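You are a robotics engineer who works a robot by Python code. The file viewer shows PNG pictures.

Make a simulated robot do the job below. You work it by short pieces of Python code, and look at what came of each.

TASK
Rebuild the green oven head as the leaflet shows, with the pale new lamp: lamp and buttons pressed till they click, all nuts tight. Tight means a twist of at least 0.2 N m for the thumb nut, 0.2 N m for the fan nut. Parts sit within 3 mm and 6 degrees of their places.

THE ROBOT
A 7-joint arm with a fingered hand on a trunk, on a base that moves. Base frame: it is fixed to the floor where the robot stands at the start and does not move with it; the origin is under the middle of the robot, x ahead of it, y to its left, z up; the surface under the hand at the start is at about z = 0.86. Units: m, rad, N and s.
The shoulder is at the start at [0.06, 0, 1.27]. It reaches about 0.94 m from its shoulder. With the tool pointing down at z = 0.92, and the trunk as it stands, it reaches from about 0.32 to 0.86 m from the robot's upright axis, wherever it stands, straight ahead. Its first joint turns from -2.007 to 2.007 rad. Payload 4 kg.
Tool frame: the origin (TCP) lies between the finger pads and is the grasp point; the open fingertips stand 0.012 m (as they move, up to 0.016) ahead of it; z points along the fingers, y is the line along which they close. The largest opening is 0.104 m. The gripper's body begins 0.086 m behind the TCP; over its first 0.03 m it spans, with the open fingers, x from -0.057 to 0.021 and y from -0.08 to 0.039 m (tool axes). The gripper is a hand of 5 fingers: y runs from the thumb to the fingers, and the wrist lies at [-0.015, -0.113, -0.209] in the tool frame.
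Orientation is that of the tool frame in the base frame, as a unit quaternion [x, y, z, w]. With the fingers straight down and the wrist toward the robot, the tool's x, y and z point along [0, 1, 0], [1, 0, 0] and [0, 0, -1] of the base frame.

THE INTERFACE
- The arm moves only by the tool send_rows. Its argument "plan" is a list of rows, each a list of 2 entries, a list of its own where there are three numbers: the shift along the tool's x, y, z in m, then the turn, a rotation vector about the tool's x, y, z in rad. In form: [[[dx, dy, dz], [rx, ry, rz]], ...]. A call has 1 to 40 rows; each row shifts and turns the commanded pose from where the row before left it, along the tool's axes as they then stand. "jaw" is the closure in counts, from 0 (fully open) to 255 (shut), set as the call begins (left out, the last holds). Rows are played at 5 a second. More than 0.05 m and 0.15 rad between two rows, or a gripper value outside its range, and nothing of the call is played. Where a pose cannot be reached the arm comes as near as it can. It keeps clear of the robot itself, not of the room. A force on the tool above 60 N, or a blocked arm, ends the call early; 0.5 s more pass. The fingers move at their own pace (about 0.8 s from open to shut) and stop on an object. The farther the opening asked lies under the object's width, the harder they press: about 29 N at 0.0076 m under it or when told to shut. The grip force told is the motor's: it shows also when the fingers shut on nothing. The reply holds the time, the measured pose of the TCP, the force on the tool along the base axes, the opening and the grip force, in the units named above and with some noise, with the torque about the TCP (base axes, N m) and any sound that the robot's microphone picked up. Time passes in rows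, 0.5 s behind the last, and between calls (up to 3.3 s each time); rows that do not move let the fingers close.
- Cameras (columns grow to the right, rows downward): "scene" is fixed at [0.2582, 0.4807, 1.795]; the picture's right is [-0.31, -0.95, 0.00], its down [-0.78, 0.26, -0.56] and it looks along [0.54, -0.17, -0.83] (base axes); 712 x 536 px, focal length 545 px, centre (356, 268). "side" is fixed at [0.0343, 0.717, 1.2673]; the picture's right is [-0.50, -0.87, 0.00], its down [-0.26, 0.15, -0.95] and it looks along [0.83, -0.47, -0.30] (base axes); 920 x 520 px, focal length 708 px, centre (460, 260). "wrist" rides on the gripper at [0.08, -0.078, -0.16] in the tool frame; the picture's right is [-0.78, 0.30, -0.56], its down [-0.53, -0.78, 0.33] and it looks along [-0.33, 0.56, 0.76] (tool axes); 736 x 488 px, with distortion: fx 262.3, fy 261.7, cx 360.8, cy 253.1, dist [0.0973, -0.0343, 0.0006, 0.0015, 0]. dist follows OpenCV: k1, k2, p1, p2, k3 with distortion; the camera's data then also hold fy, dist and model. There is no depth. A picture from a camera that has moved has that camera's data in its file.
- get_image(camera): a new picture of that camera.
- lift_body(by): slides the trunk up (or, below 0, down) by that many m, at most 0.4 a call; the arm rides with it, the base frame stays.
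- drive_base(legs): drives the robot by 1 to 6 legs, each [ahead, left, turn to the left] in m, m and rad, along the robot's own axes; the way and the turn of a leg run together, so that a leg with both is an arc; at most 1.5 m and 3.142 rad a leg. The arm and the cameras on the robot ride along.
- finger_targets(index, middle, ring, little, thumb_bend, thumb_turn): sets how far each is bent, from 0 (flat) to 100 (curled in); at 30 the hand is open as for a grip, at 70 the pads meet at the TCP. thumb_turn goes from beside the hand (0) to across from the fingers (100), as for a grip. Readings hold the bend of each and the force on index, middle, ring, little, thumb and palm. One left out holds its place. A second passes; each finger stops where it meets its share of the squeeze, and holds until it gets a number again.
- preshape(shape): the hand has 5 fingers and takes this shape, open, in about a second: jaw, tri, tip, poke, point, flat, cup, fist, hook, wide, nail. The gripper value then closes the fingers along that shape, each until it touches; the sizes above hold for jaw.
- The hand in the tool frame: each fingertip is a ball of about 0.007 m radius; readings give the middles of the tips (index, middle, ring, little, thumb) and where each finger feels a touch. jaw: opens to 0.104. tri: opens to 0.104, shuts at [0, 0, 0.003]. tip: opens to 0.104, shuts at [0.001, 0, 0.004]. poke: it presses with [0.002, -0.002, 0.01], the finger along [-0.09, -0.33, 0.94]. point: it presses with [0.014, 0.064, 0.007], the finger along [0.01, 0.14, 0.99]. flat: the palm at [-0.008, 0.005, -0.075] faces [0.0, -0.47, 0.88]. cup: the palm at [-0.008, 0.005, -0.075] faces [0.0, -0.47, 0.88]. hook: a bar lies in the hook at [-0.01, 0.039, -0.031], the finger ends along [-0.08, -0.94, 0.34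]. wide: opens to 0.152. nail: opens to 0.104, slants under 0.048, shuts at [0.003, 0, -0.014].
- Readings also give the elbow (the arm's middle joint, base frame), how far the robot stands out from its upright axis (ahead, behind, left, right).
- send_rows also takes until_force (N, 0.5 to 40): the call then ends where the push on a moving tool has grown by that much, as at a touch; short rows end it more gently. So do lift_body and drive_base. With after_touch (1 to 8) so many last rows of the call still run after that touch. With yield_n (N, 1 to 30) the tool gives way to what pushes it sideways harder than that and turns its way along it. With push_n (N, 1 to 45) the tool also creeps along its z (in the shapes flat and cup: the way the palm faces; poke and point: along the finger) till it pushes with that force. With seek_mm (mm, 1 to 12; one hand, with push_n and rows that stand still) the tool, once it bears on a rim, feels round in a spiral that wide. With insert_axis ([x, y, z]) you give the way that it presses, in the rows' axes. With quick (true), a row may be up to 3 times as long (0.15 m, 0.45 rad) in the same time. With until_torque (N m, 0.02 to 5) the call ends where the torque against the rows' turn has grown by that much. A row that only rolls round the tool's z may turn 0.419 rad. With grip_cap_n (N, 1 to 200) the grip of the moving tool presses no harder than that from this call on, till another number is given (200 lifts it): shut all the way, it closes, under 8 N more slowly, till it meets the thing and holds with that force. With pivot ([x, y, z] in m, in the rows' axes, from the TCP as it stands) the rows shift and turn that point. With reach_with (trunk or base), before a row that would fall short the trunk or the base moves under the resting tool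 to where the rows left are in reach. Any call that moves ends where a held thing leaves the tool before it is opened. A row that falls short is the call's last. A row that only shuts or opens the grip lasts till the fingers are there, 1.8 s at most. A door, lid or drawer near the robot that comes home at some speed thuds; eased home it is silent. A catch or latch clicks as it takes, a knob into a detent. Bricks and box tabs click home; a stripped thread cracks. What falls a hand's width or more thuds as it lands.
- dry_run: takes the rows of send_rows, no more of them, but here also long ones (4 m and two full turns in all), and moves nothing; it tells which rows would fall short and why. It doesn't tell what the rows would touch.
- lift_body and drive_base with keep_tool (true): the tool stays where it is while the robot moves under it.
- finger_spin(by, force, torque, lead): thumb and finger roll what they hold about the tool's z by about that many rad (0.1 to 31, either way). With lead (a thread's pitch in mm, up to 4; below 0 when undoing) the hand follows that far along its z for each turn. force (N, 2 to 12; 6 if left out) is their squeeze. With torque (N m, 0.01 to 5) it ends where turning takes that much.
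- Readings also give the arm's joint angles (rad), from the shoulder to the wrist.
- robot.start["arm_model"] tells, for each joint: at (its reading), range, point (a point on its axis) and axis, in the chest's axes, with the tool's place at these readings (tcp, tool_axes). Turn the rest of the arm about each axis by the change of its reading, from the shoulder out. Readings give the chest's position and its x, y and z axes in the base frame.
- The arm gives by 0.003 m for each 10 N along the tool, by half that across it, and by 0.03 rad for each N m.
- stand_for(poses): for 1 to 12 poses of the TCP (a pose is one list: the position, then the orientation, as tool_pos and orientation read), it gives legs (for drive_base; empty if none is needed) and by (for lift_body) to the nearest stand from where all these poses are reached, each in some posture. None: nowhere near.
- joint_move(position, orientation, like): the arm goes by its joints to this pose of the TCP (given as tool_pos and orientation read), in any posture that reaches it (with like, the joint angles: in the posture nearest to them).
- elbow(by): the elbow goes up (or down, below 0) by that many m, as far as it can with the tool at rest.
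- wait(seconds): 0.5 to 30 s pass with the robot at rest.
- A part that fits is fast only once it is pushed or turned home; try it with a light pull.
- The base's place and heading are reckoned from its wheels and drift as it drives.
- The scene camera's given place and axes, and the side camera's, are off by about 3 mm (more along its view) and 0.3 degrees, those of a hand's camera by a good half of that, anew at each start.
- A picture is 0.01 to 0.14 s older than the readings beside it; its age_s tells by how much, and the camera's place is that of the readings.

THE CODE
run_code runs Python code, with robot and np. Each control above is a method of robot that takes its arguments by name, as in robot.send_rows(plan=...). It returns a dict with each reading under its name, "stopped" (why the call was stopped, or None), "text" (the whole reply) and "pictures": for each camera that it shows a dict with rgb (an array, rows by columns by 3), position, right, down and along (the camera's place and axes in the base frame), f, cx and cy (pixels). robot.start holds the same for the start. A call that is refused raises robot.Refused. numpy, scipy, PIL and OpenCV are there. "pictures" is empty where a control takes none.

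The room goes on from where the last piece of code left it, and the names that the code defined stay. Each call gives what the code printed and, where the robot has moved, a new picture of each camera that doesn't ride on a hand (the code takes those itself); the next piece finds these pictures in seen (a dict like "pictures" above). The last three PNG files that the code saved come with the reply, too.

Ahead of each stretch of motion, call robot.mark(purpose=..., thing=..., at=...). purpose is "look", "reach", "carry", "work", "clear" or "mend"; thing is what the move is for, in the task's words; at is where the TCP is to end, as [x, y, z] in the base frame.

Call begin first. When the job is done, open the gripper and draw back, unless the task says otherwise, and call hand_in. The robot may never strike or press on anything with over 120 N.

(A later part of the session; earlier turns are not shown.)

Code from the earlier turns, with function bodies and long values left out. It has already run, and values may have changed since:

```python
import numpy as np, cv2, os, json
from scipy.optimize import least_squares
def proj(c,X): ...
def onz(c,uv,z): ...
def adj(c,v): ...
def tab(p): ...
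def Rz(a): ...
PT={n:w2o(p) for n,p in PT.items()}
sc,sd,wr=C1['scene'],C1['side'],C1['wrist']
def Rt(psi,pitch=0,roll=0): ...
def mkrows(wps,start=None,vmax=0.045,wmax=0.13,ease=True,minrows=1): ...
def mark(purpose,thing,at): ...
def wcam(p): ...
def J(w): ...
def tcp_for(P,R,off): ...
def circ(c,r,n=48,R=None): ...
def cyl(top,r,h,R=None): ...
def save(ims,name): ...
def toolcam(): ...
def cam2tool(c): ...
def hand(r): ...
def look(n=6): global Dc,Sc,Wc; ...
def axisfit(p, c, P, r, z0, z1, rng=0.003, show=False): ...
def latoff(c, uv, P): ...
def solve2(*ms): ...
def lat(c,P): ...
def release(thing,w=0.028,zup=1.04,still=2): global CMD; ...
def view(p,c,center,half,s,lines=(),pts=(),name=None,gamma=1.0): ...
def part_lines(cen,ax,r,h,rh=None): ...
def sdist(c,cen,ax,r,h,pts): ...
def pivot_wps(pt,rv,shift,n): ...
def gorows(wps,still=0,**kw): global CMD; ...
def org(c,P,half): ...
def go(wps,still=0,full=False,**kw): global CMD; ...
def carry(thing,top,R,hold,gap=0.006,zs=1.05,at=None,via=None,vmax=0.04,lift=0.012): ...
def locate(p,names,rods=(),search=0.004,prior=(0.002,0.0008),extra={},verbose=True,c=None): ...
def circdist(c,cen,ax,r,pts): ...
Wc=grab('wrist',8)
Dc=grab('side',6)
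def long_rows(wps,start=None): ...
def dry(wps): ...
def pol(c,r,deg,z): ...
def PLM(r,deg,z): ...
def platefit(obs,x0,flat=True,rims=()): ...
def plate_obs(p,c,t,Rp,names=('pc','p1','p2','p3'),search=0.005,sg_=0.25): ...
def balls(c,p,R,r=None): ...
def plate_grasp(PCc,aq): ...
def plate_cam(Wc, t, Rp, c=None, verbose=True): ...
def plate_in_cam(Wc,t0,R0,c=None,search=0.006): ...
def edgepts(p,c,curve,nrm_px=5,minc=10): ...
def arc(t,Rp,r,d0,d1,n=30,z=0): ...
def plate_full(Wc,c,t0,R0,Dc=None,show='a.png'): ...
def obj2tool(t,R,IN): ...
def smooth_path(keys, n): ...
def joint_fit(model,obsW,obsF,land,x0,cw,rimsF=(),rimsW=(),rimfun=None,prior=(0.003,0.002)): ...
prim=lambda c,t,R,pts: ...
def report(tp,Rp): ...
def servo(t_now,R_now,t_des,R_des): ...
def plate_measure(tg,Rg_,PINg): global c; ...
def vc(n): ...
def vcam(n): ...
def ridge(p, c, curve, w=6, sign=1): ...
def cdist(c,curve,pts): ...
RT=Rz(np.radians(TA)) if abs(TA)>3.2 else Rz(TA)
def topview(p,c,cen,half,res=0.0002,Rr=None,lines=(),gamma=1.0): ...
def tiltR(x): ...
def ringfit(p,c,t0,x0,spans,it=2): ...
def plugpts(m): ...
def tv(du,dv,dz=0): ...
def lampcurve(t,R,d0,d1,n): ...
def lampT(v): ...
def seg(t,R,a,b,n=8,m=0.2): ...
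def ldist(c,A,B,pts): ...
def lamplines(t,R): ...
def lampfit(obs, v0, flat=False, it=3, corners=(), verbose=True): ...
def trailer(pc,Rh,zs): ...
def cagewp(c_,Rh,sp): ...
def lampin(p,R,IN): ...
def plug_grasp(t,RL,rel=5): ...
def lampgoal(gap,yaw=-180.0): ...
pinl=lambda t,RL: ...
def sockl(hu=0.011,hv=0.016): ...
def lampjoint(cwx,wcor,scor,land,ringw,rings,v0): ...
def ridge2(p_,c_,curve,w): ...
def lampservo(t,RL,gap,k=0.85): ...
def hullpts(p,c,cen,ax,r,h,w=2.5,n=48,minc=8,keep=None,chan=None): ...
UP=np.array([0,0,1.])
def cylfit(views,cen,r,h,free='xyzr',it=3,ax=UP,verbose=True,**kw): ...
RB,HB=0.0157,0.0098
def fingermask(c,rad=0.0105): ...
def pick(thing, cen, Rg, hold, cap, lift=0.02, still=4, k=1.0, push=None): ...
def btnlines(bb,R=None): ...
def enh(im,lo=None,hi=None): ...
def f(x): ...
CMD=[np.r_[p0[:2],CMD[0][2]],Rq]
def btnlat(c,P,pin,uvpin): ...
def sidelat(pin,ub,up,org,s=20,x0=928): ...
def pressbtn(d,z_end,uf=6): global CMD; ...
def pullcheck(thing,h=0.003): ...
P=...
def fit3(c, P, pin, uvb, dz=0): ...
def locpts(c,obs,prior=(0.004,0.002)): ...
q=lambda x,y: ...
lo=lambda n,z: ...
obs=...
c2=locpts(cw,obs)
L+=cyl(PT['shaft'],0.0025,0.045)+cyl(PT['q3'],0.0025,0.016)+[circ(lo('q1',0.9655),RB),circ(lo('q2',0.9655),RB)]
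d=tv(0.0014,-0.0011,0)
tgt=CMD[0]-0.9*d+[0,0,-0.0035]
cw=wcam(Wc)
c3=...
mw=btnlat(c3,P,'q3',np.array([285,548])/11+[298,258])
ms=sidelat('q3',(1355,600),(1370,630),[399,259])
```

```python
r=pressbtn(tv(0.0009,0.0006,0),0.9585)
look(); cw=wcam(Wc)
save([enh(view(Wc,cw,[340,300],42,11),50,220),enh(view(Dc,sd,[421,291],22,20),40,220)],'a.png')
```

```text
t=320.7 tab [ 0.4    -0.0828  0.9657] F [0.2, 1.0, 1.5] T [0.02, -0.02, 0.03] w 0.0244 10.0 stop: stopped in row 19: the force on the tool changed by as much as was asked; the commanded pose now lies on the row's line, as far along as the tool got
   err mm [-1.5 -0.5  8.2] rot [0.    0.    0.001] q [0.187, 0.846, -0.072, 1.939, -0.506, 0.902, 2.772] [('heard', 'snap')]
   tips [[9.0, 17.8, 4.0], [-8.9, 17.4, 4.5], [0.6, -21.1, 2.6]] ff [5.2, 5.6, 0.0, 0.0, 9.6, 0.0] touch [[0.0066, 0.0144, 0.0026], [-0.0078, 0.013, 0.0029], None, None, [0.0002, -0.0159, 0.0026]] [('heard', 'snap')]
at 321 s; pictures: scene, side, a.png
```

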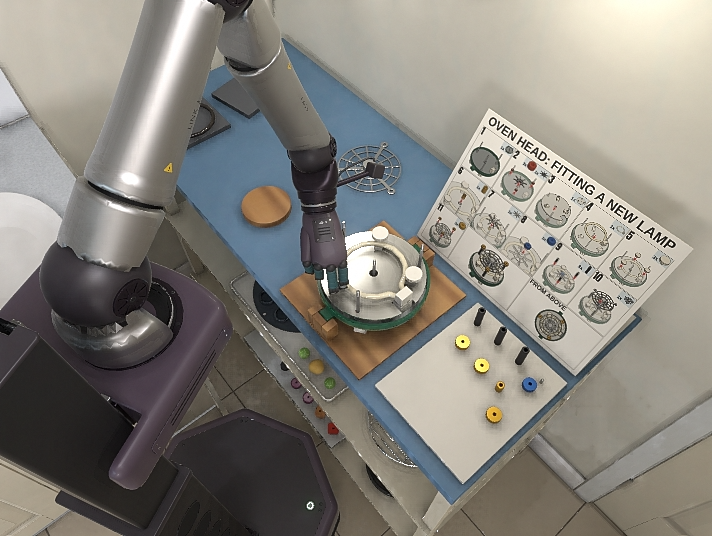

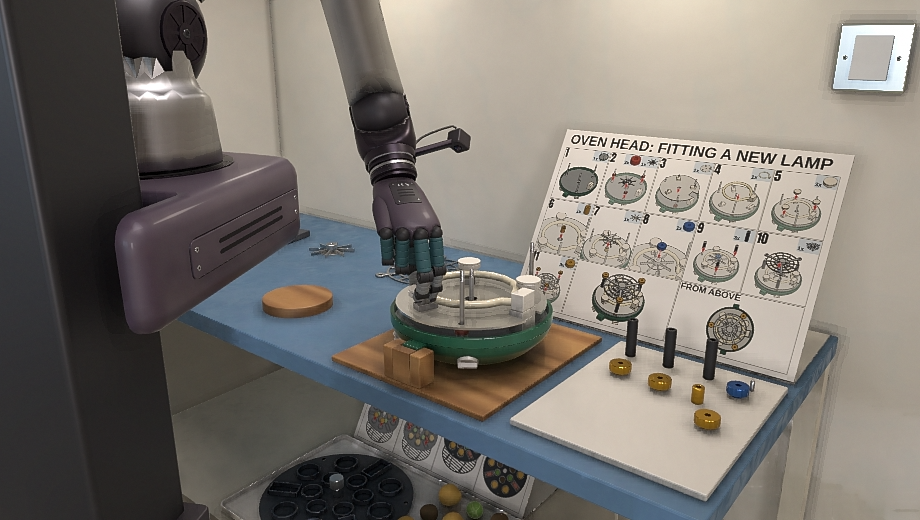

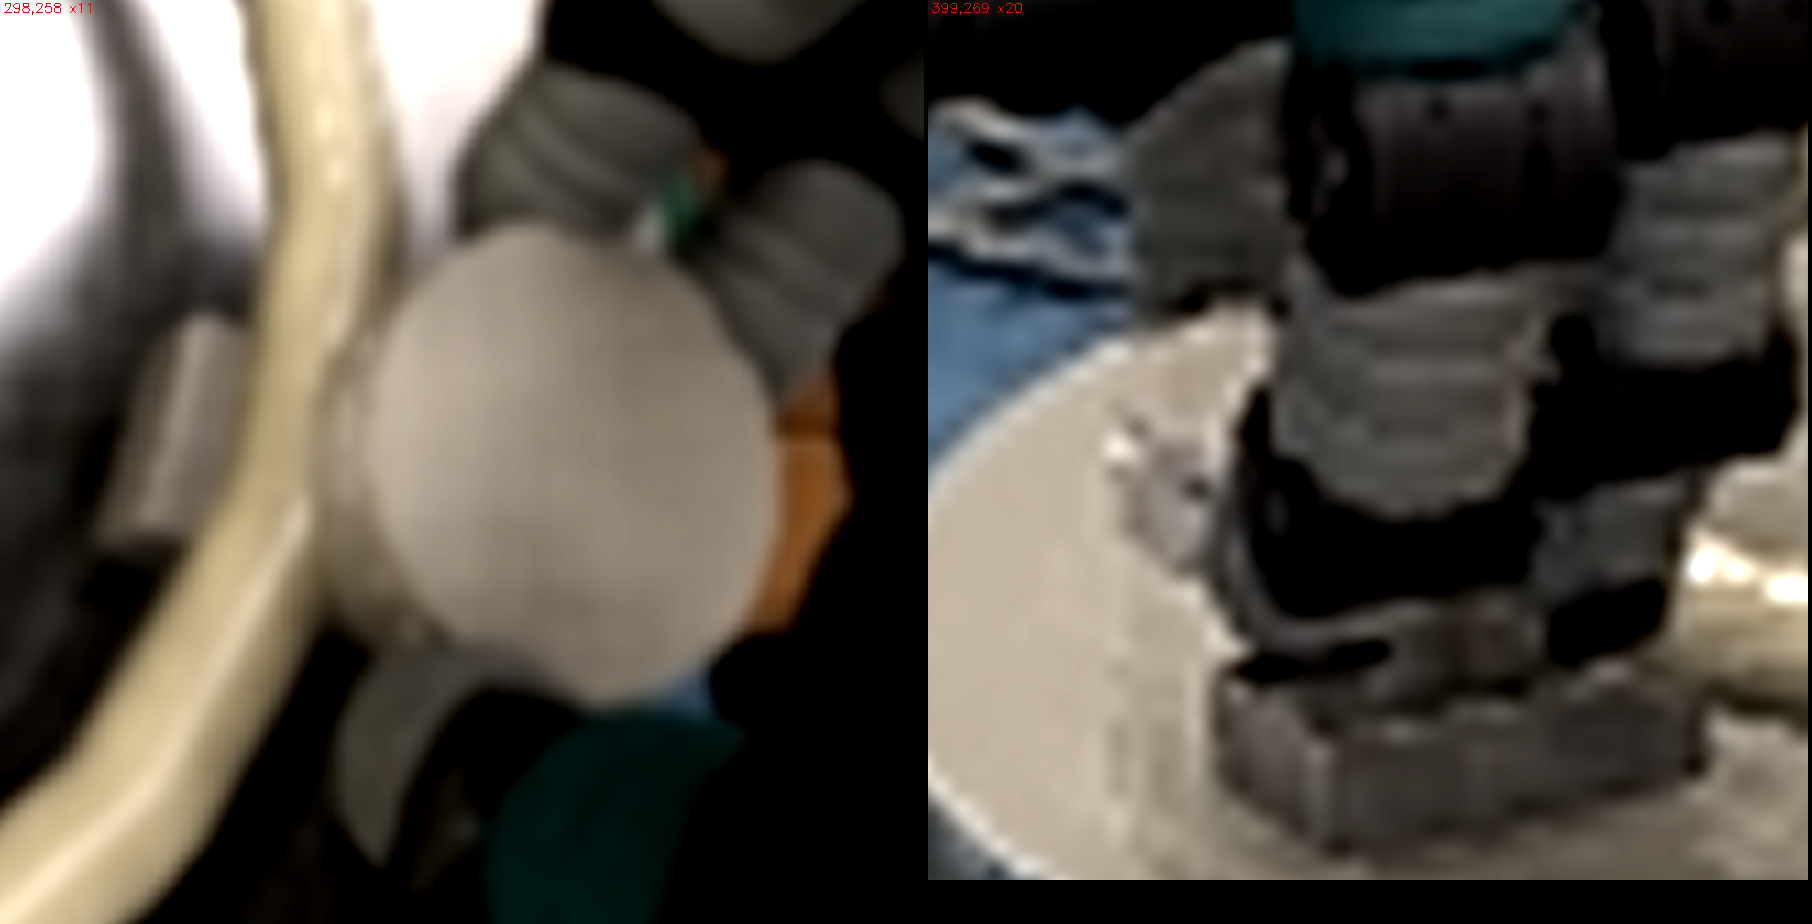

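```python
r=pullcheck('white button')
look()
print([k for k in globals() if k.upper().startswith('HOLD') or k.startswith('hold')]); 
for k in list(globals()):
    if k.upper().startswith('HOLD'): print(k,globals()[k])
print({k:tab(PT[k]) for k in ['sleeve','nut1','nut2','nut3','blue','peg','tube1','tube2','tube3','sfan','gtop','g1','g2','g3']})
save([view(Dc,sd,PT['sleeve'],(100,60),9)],'a.png')
save([view(Sc,sc,PT['sleeve'],(70,70),7)],'b.png')
```

```text
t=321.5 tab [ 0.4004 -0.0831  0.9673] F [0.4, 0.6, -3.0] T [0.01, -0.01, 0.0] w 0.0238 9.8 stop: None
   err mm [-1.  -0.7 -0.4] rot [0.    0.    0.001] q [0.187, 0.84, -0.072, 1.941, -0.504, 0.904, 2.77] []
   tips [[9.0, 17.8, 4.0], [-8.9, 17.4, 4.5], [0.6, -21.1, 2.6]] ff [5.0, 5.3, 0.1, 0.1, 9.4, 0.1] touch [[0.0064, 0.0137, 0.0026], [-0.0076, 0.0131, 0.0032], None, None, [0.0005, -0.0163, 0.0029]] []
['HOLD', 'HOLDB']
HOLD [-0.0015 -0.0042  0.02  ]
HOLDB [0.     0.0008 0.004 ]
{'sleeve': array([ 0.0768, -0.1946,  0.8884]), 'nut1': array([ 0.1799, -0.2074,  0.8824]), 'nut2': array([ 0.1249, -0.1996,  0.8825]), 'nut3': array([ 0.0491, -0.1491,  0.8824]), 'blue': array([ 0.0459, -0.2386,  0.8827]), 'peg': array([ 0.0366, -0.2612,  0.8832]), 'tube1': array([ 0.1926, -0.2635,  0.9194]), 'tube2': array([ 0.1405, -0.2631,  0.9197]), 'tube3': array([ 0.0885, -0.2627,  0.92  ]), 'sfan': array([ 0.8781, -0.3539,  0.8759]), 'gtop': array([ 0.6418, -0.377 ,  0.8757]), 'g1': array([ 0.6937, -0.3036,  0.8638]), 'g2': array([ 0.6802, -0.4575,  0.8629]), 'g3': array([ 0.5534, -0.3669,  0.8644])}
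at 322 s; pictures: scene, side, a.png, b.png
```

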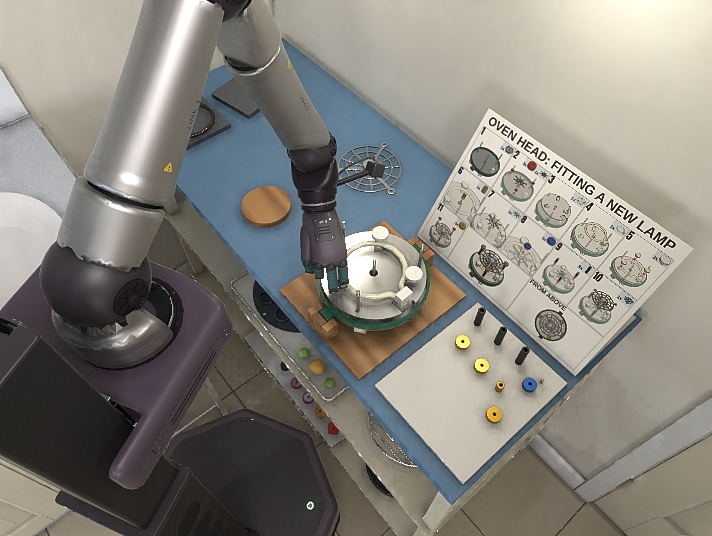

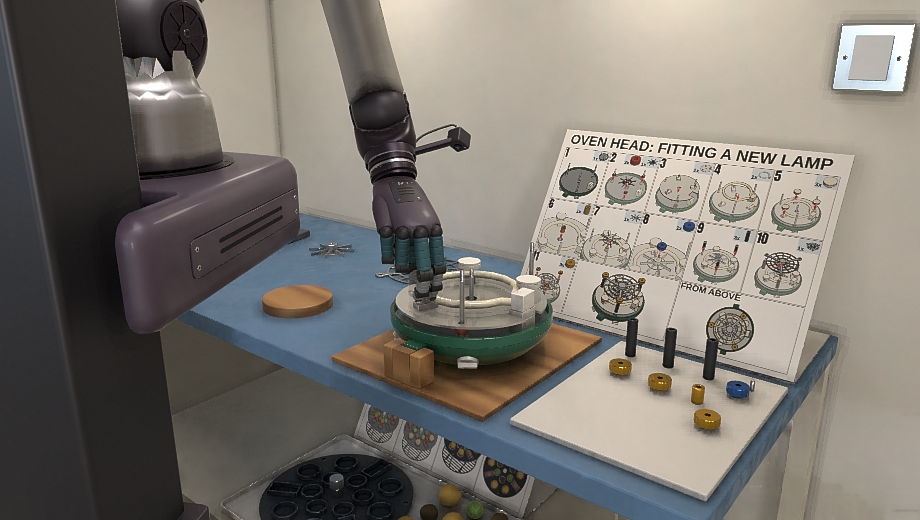

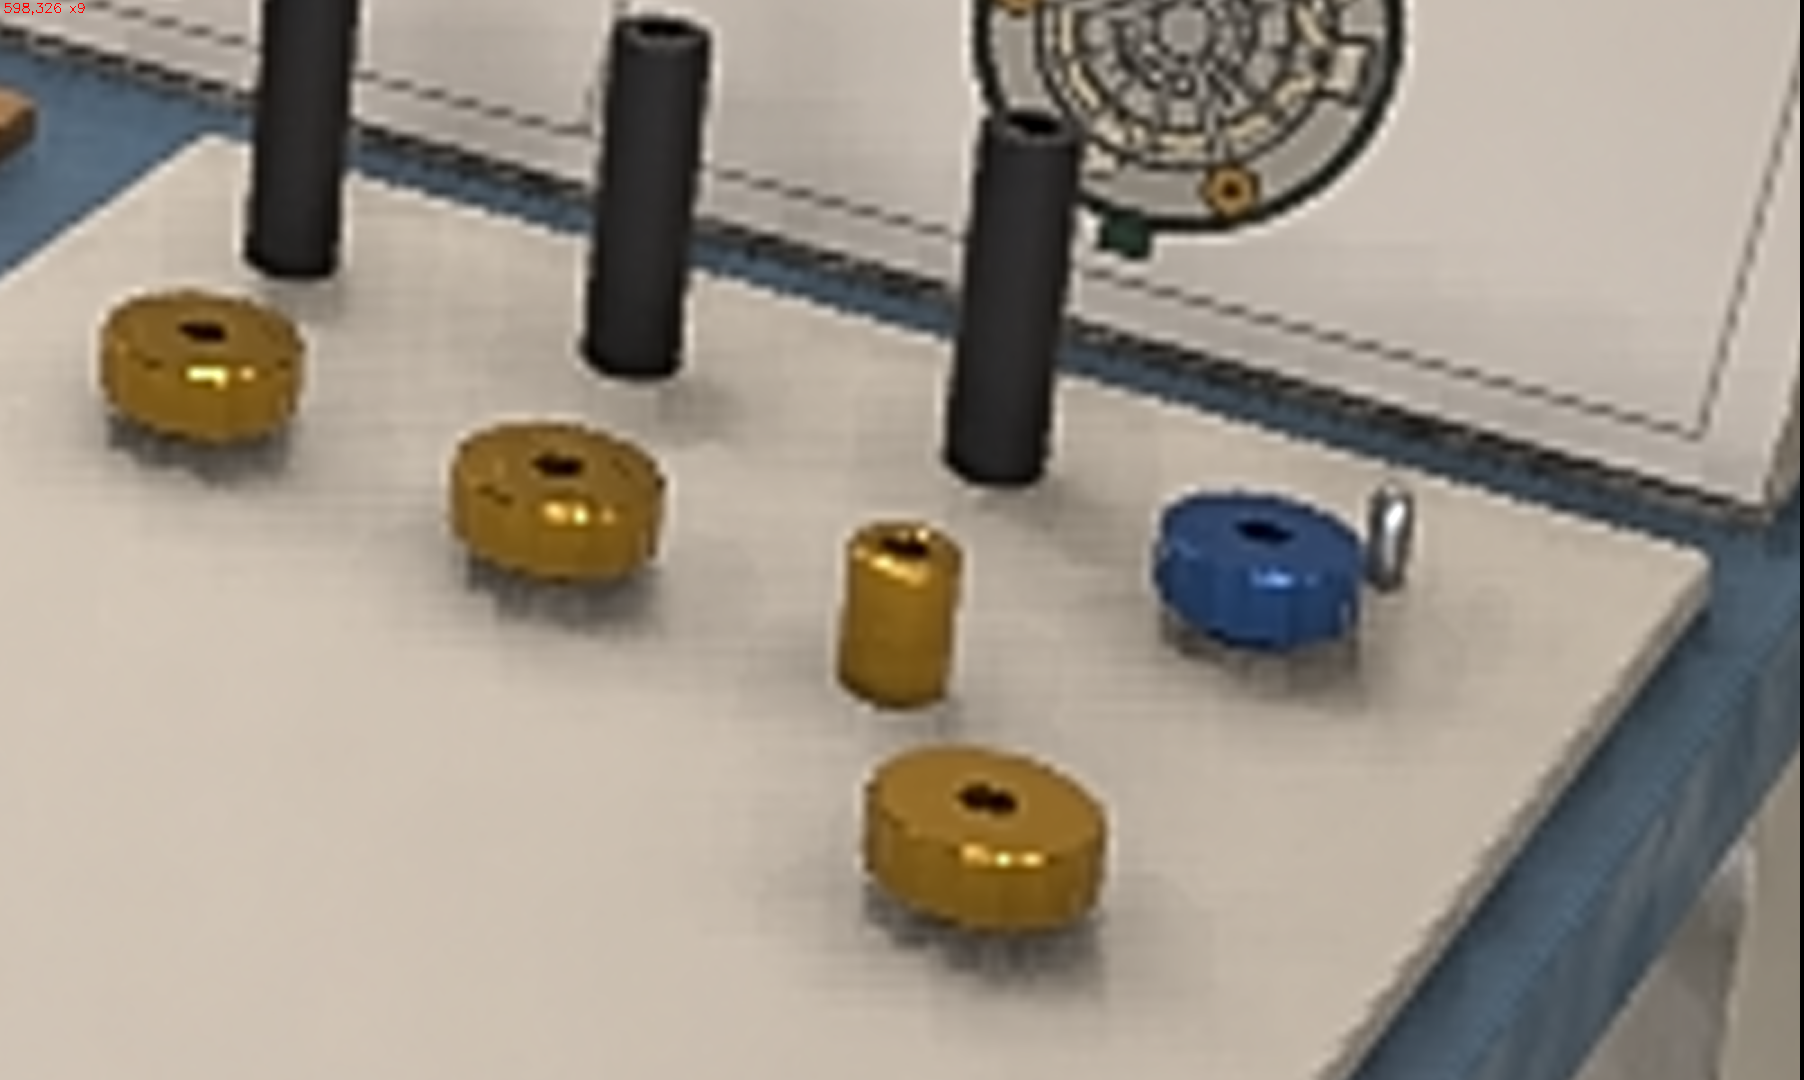

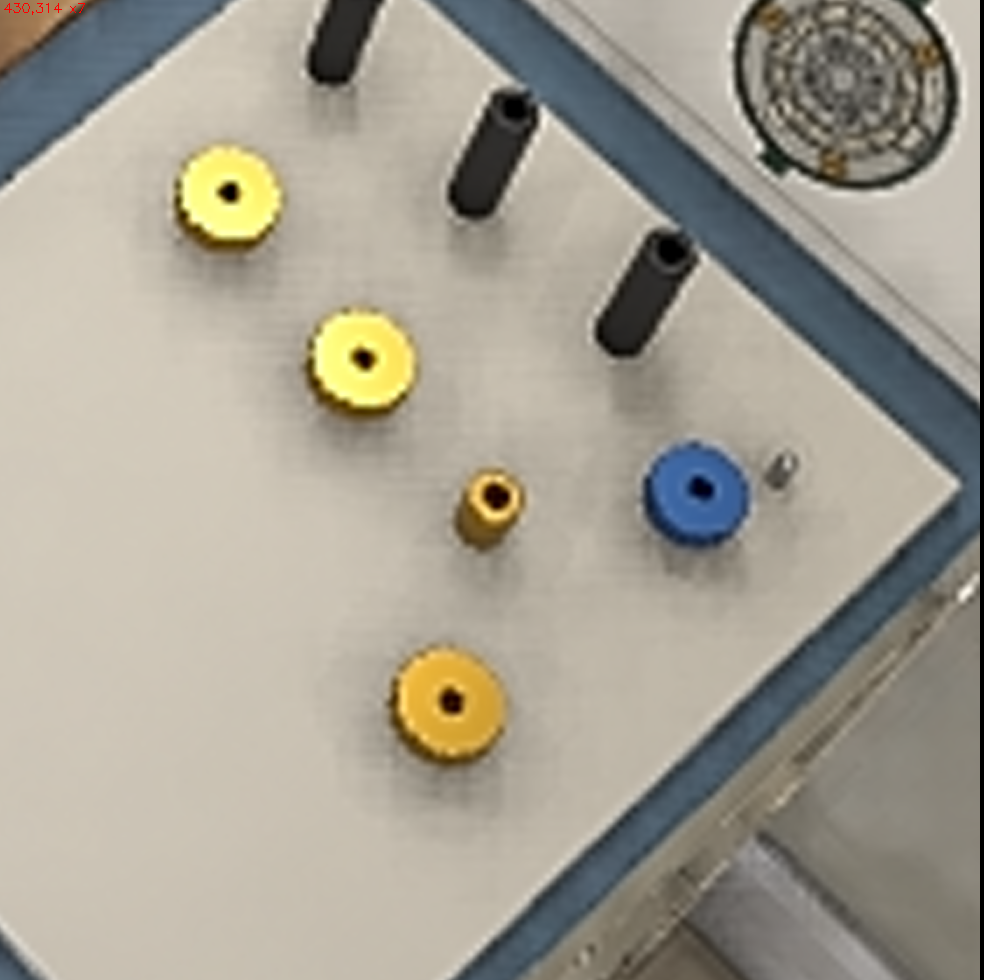

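```python
x,D=cylfit([(Dc,sd,2.5),(Sc,sc,2.5)],PT['sleeve']-[0,0,0.0105],0.0065,0.021,free='xyzrh')
SL=x.copy()
for n in ['nut1','nut2','nut3','blue']:
    y,_=cylfit([(Dc,sd,2.5),(Sc,sc,2.5)],PT[n]-[0,0,0.005],0.013,0.01,free='xyzrh')
for n in ['tube1','tube2','tube3']:
    y,_=cylfit([(Dc,sd,2.5),(Sc,sc,2.5)],PT[n]-[0,0,0.026],0.006,0.052,free='xyzrh')
L=part_lines(x[:3],UP,x[3],x[4])
save([view(Dc,sd,x[:3],20,15,L),view(Sc,sc,x[:3],20,15,L)],'a.png')
Rg=Rt(-165)
hov=tcp_for(PT['sleeve']-[0,0,0.0045],Rg,[0.001,0.003,0.0035])+[0,0,0.024]
top=CMD[0]*[1,1,0]+[0,0,1.035]
wp=[(top*0.85+hov*0.15,None),(top*0.25+hov*0.75,Rg),(hov+[0,0,0.03],Rg,0.035),(hov,Rg,0.015)]
wp[0][0][2]=1.05; wp[1][0][2]=1.03
rows,_=mkrows(wp,start=[top,CMD[1]]); rows0,_=mkrows([(top,None)])
t=robot.dry_run(plan=rows0+rows)['text']; print(t)
```

```text
cyl [ 0.0755 -0.1916  0.8802] r,h [ 5.68 20.5 ] rms 0.51 [47, 47]
   cyl [ 0.181  -0.2106  0.8759] r,h [12.32 10.31] rms 0.49 [45, 48]
   cyl [ 0.1257 -0.2028  0.8759] r,h [12.35 10.17] rms 0.54 [46, 48]
   cyl [ 0.0496 -0.1518  0.8759] r,h [12.62 10.19] rms 0.58 [45, 48]
   cyl [ 0.0455 -0.2389  0.8774] r,h [12.41  8.92] rms 0.29 [44, 45]
   cyl [ 0.1923 -0.263   0.8942] r,h [ 6.54 50.43] rms 0.44 [41, 48]
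   cyl [ 0.1402 -0.2627  0.894 ] r,h [ 6.59 49.87] rms 0.23 [48, 47]
   cyl [ 0.0881 -0.2625  0.8944] r,h [ 6.59 50.03] rms 0.36 [44, 47]
every row is in reach
fingertips at the last pose, as now bent (base frame): [[0.527, 0.104, 0.908], [0.517, 0.119, 0.908], [0.524, 0.145, 0.977], [0.518, 0.155, 0.982], [0.554, 0.135, 0.909]]
at 322 s; pictures: scene, side, a.png
```

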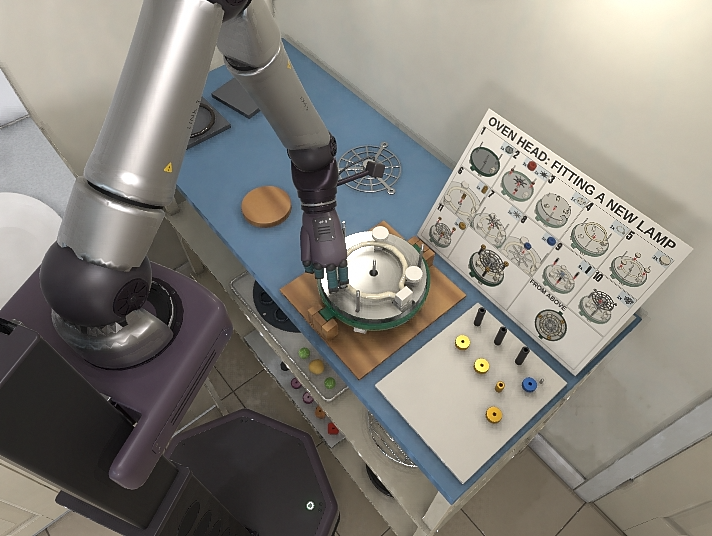

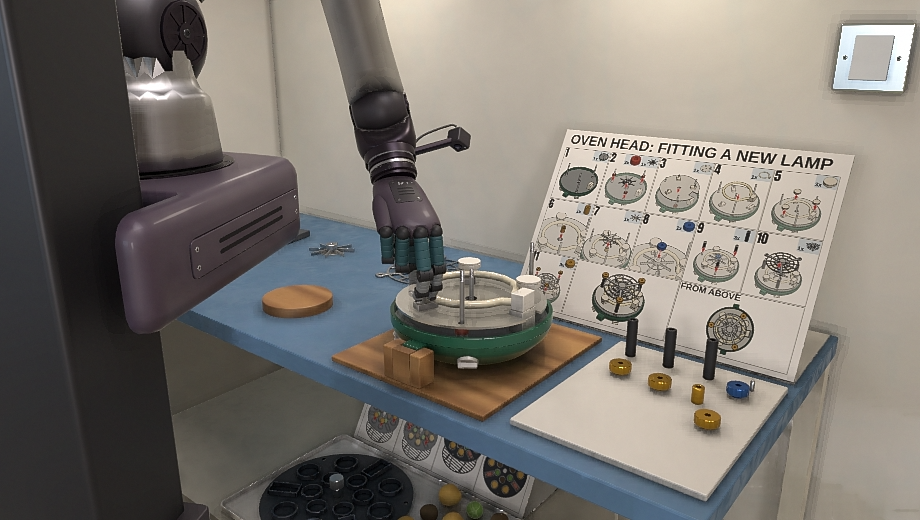

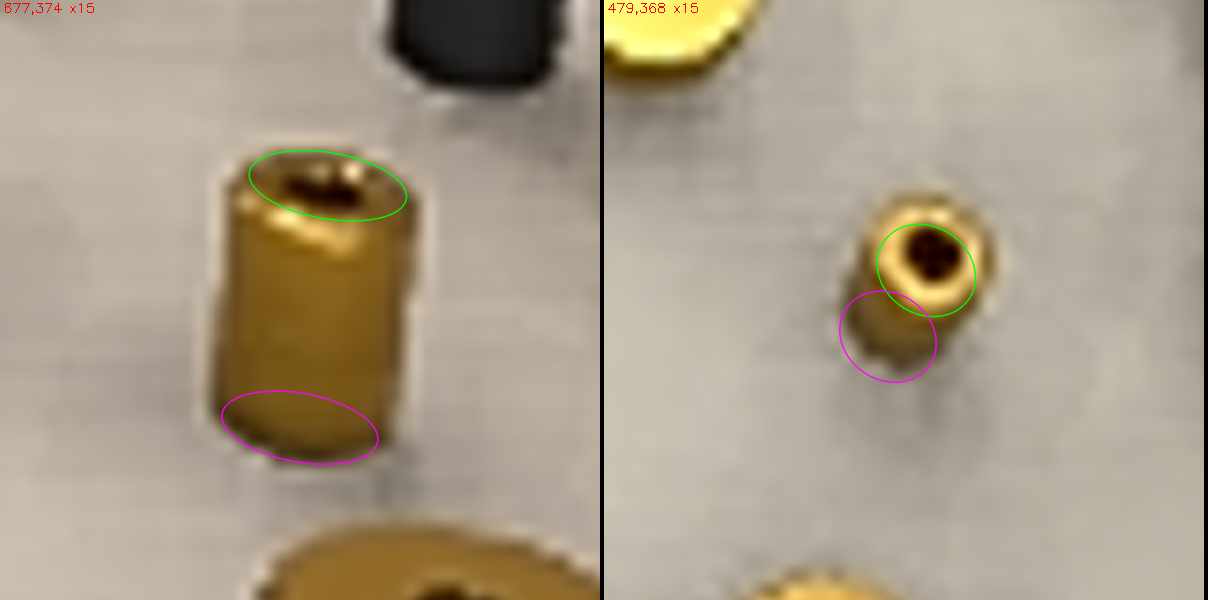

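```python
r=release('white button',w=0.044,zup=1.035)
mark('reach','brass sleeve',hov-[0,0,0.024])
r=go(wp,still=1,jaw=J(0.028)); hand(r)
look(); cw=wcam(Wc)
pc_,Rc_=cam2tool(cw); print(tab(pc_))
x,D=cylfit([(Dc,sd,2.5),(Sc,sc,2.5)],PT['sleeve']-[0,0,0.0105],0.0068,0.0195,free='xy',chan=[0,0,1])
x,D=cylfit([(Wc,cw,3.5)],PT['sleeve']-[0,0,0.0100],0.0068,0.0195,free='xyrh',chan=[0,0,1])
L=part_lines(x[:3],UP,x[3],x[4])
save([view(Wc,cw,x[:3],60,7,L),view(Dc,sd,PT['shaft'],(70,50),7,btnlines(PT['q3']*[1,1,0]+[0,0,0.9447]))],'a.png')
```

```text
t=324.1 tab [ 0.401  -0.083   1.0355] F [-1.3, -0.6, -0.7] T [0.0, 0.03, -0.01] w 0.043 0.0 stop: None
[]
t=328.0 tab [ 0.0754 -0.1938  0.9124] F [-0.2, -0.3, -0.2] T [-0.01, 0.01, 0.0] w 0.0287 0.0 stop: None
   rows 14 err mm [-3.4 -2.3  1. ] rot [-0.001 -0.002 -0.004] q [0.667, 1.145, -0.468, 1.635, -1.267, 0.117, 2.262] []
   tips [[8.9, 21.3, 4.1], [-8.6, 21.2, 4.1], [-0.5, -21.0, 2.8]] ff [0.1, 0.1, 0.1, 0.0, 0.0, 0.1] touch None []
[ 0.0754 -0.1918  0.9132]
   cyl [ 0.0767 -0.1951  0.8779] r,h [ 6.8 19.5] rms 0.52 [47, 18]
   cyl [ 0.0759 -0.1939  0.8784] r,h [ 6.65 19.54] rms 0.25 [48]
at 328 s; pictures: scene, side, a.png
```

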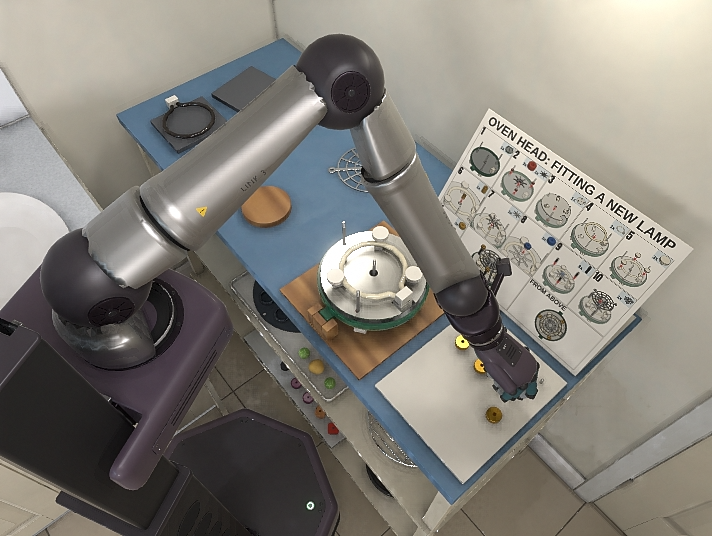

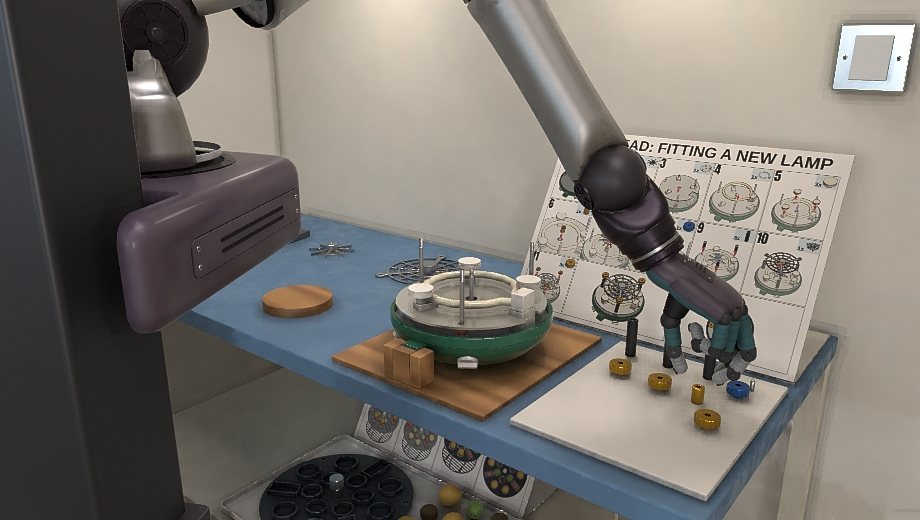

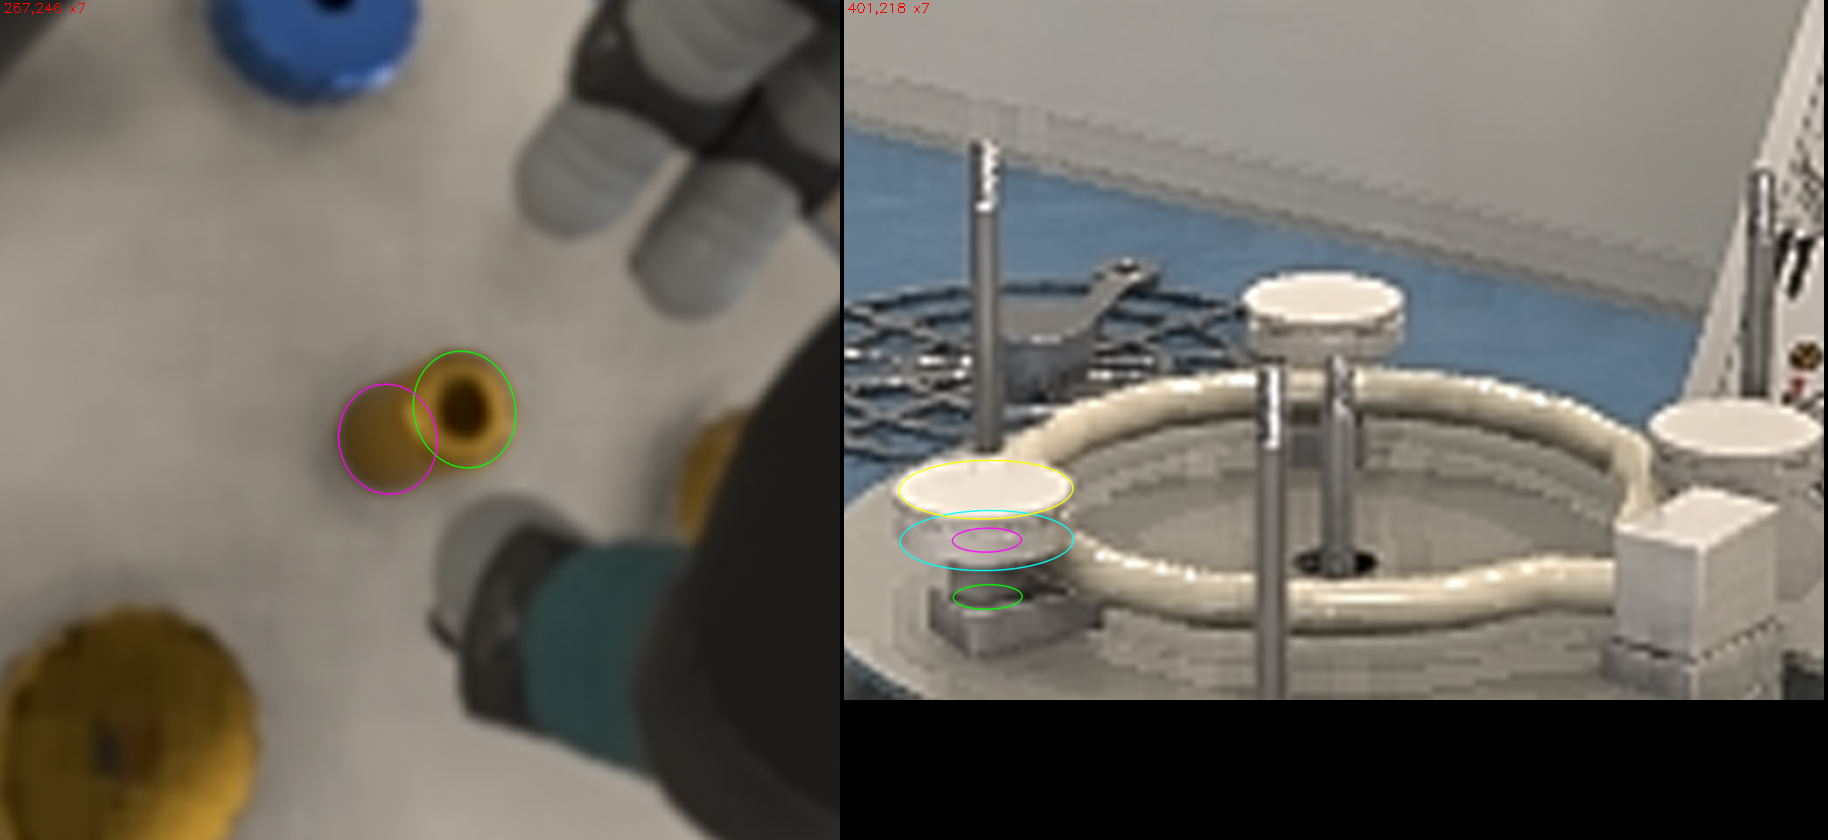

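```python
print(latoff(sd,np.array([471.4,298.4]),PT['shaft']))
RS,HS=0.00665,0.0195
topS=x[:3]+[0,0,HS/2]
r=pick('brass sleeve',topS-[0,0,0.0045],Rg,np.array([0.001,0.003,0.0035]),7,still=4)
look(); cw=wcam(Wc)
save([view(Wc,cw,[345,300],36,13),view(Dc,sd,topS,36,13)],'a.png')
```

```text
(np.float64(0.0002027038050382319), np.float64(0.9368788122278529))
t=329.6 tab [ 0.082  -0.1938  0.8867] F [0.2, -0.1, -0.5] T [0.02, 0.01, 0.02] w 0.0287 0.1 stop: None
   rows 6 err mm [-0.3 -0.7  0.2] rot [-0.002  0.001 -0.004] q [0.593, 1.244, -0.552, 1.611, -1.243, 0.051, 2.344] []
t=332.0 tab [ 0.082  -0.1937  0.8866] F [-0.6, 1.3, 0.1] T [0.0, 0.02, -0.02] w 0.0048 5.6 stop: None
   tips [[8.9, 10.8, 3.6], [-8.1, 4.2, 3.3], [0.7, -10.4, 2.4]] ff [4.2, 2.3, 0.0, 0.0, 4.2, 0.0] touch [[0.0066, 0.0058, 0.0041], [-0.0029, 0.0032, 0.0031], None, None, [0.0019, -0.0062, 0.0033]] []
at 332 s; pictures: scene, side, a.png
```

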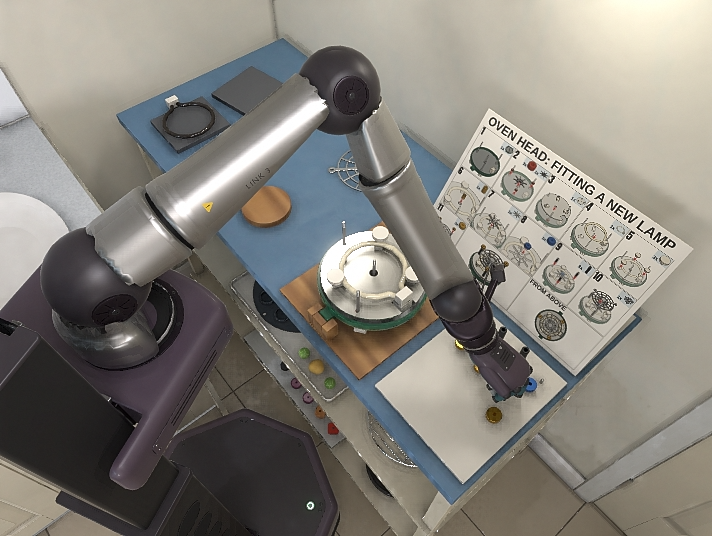

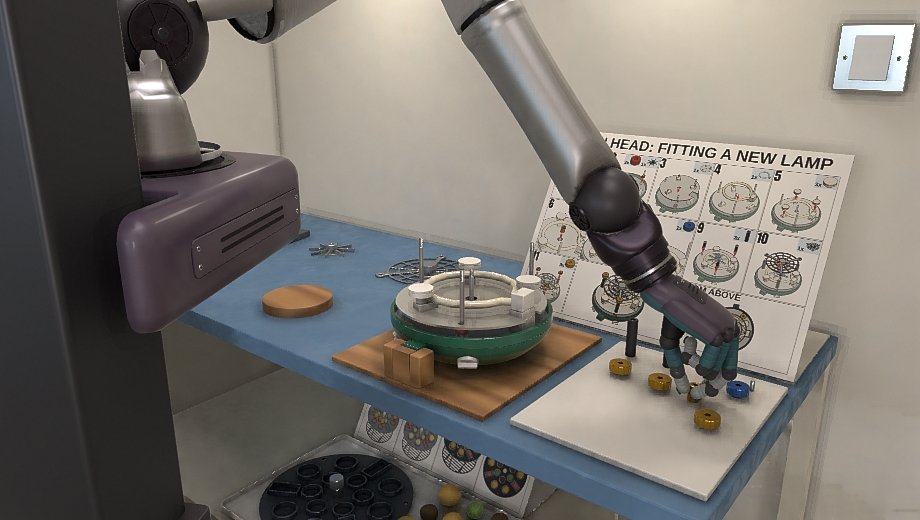

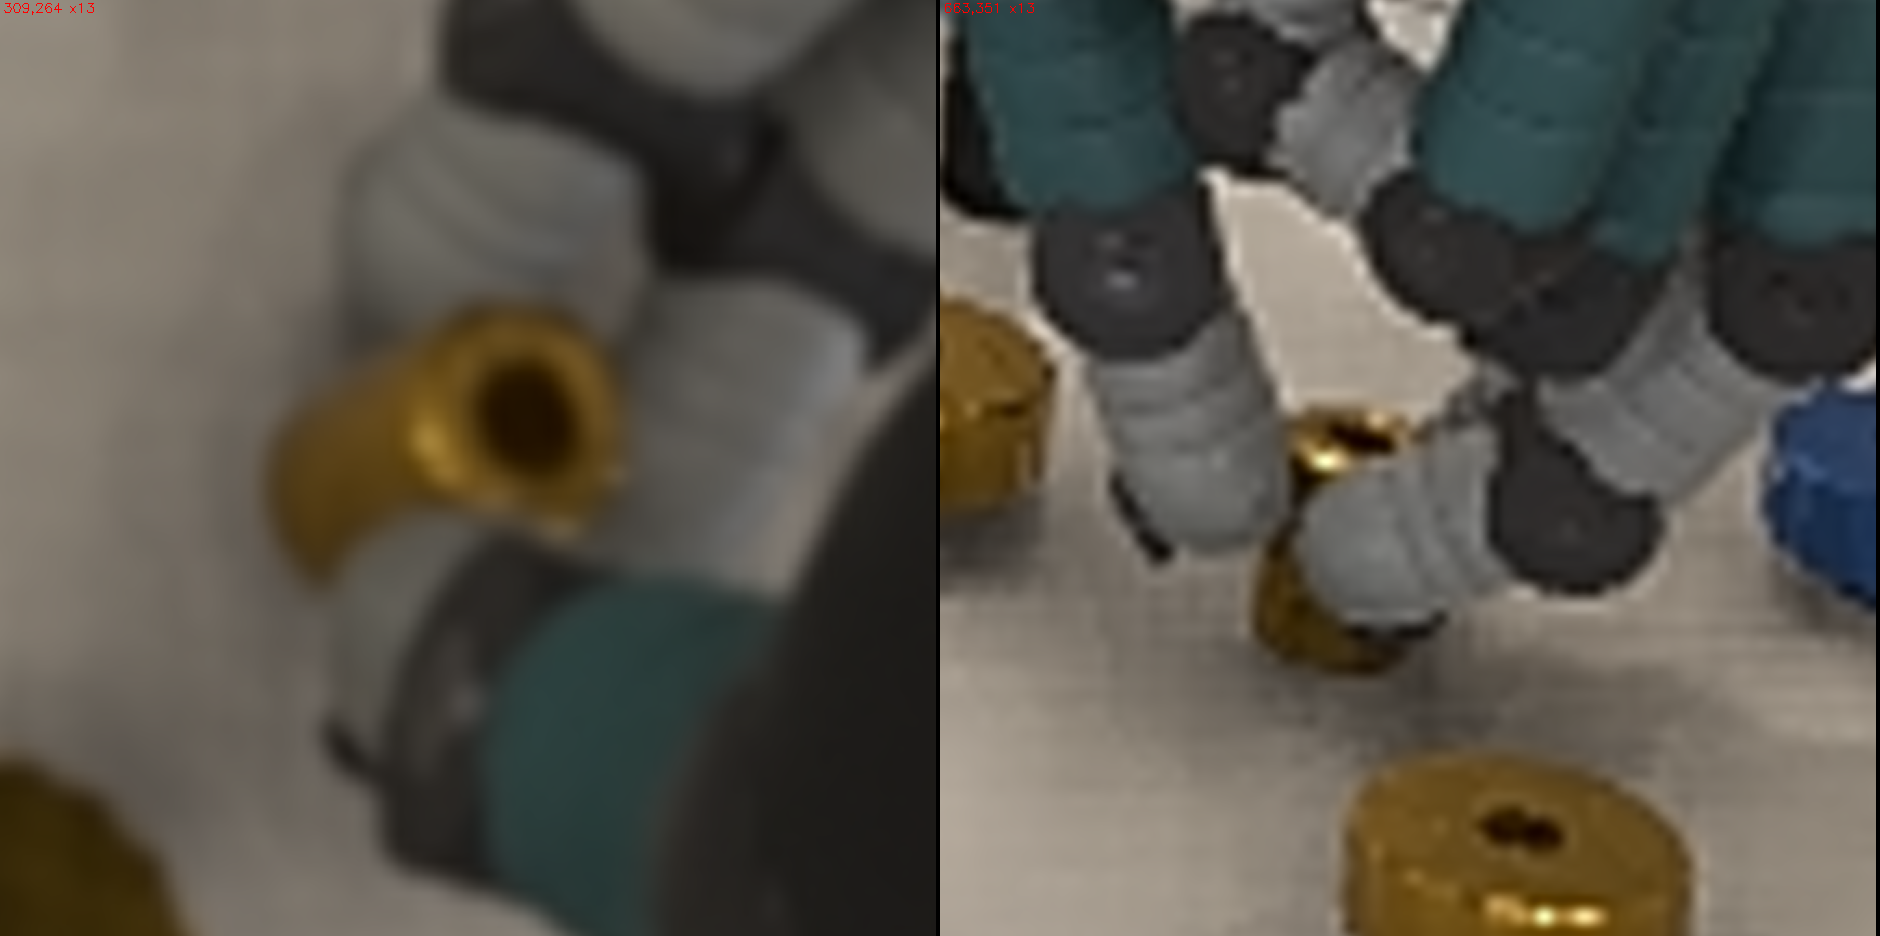

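```python
def axfit(views,cen,r,h,ax=UP,it=3,chan=[0,0,1],prior=0.0015):
    # middle and tilt of a cylinder
    x=np.r_[cen,ax[0]/ax[2],ax[1]/ax[2]]; x0=x.copy()
    A=lambda y: np.array([y[3],y[4],1])/np.linalg.norm([y[3],y[4],1])
    for k in range(it):
        D=[(v[1],hullpts(v[0],v[1],x[:3],A(x),r,h,w=(v[2] if k==0 else 2.0),keep=v[3] if len(v)>3 else None,chan=chan)) for v in views]
        s=least_squares(lambda y:np.r_[np.concatenate([sdist(c,y[:3],A(y),r,h,P) for c,P in D if len(P)]),(y[2]-x0[2])/prior*0.3],x,x_scale=[1e-3]*3+[0.05]*2,loss='soft_l1',f_scale=0.3); x=s.x
    print('   ax',tab(x[:3]),'tilt deg (table)',np.round(np.degrees(RT.T@A(x))[:2],1),'rms',round(float(np.std(s.fun)),2),[len(P) for c,P in D]); return x[:3],A(x),D
# by hand: hole on top and the foot, in both views
ht=np.array([527,415])/13+[309,264]; 
pc_,Rc_=cam2tool(cw); print(tab(pc_))
T=onz(cw,ht,0.888); print('top',tab(T),Rc_.T@(T-pc_))
L=part_lines(T-[0,0,HS/2],UP,RS,HS)
save([view(Wc,cw,[345,300],36,13,L),view(Dc,sd,topS,36,13,L)],'a.png')
```

```text
[ 0.0816 -0.1929  0.8881]
top [ 0.081  -0.1961  0.888 ] [0.003  0.0014 0.0001]
at 332 s; pictures: a.png
```

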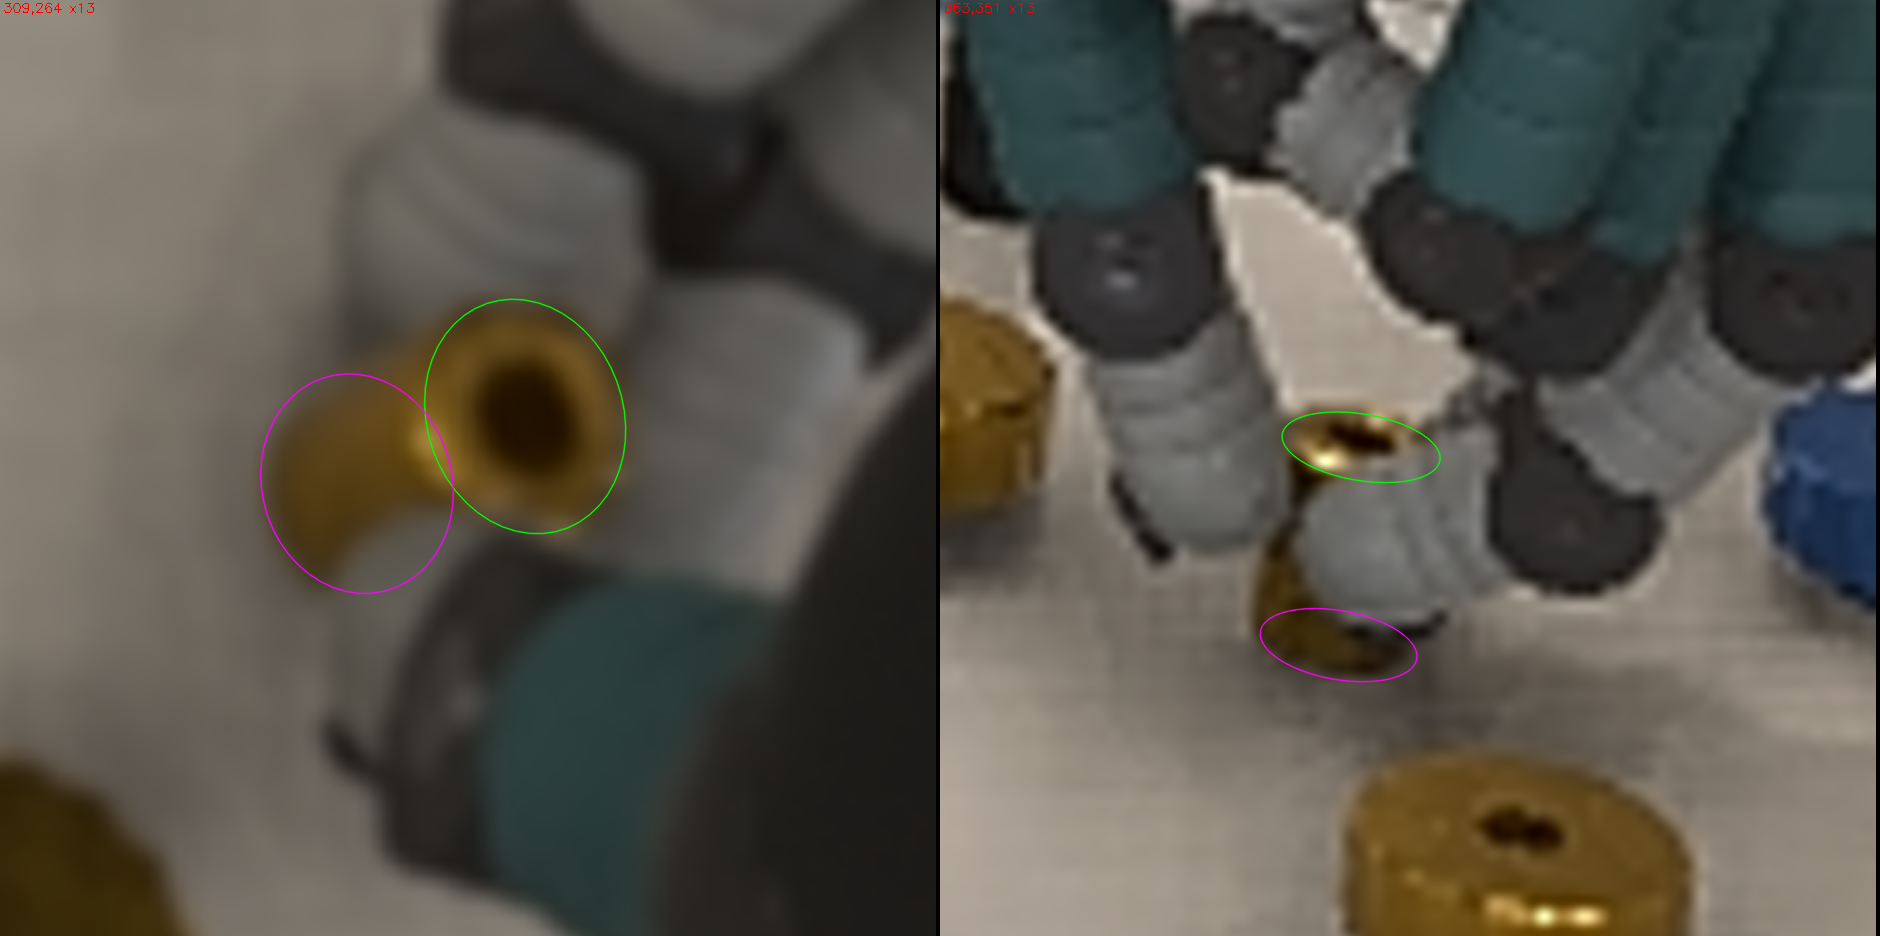

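```python
Rq=Rt(-140); hs=np.array([0.003,0.0014,HS])
tgt=tcp_for(PT['shaft']+tv(0.001,0.001,0.006),Rq,hs)
mark('carry','brass sleeve',tgt-[0,0,0.052])
r=go([(CMD[0]+[0,0,0.014],None,0.006)],still=1); hand(r)
look(); cw=wcam(Wc)
pc_,Rc_=cam2tool(cw); T=pc_+Rc_@np.array([0.003,0.0014,0.0001])
L=part_lines(T-[0,0,HS/2],UP,RS,HS)
save([view(Wc,cw,[345,300],36,13,L),view(Dc,sd,T,36,13,L)],'a.png')
```

```text
t=333.2 tab [ 0.0805 -0.1928  0.9009] F [-0.3, 0.1, 0.0] T [-0.02, -0.03, -0.02] w 0.0029 4.8 stop: None
   rows 4 err mm [-2.1 -0.3  0.4] rot [-0.001 -0.002 -0.004] q [0.621, 1.19, -0.517, 1.63, -1.246, 0.08, 2.299] []
   tips [[8.9, 10.8, 3.6], [-8.3, 3.8, 2.9], [0.7, -10.4, 2.4]] ff [4.5, 1.3, 0.0, 0.0, 4.5, 0.0] touch [[0.0068, 0.0068, 0.0041], [-0.0042, 0.0032, 0.0046], None, None, [0.002, -0.0066, 0.0034]] []
at 333 s; pictures: scene, side, a.png
```

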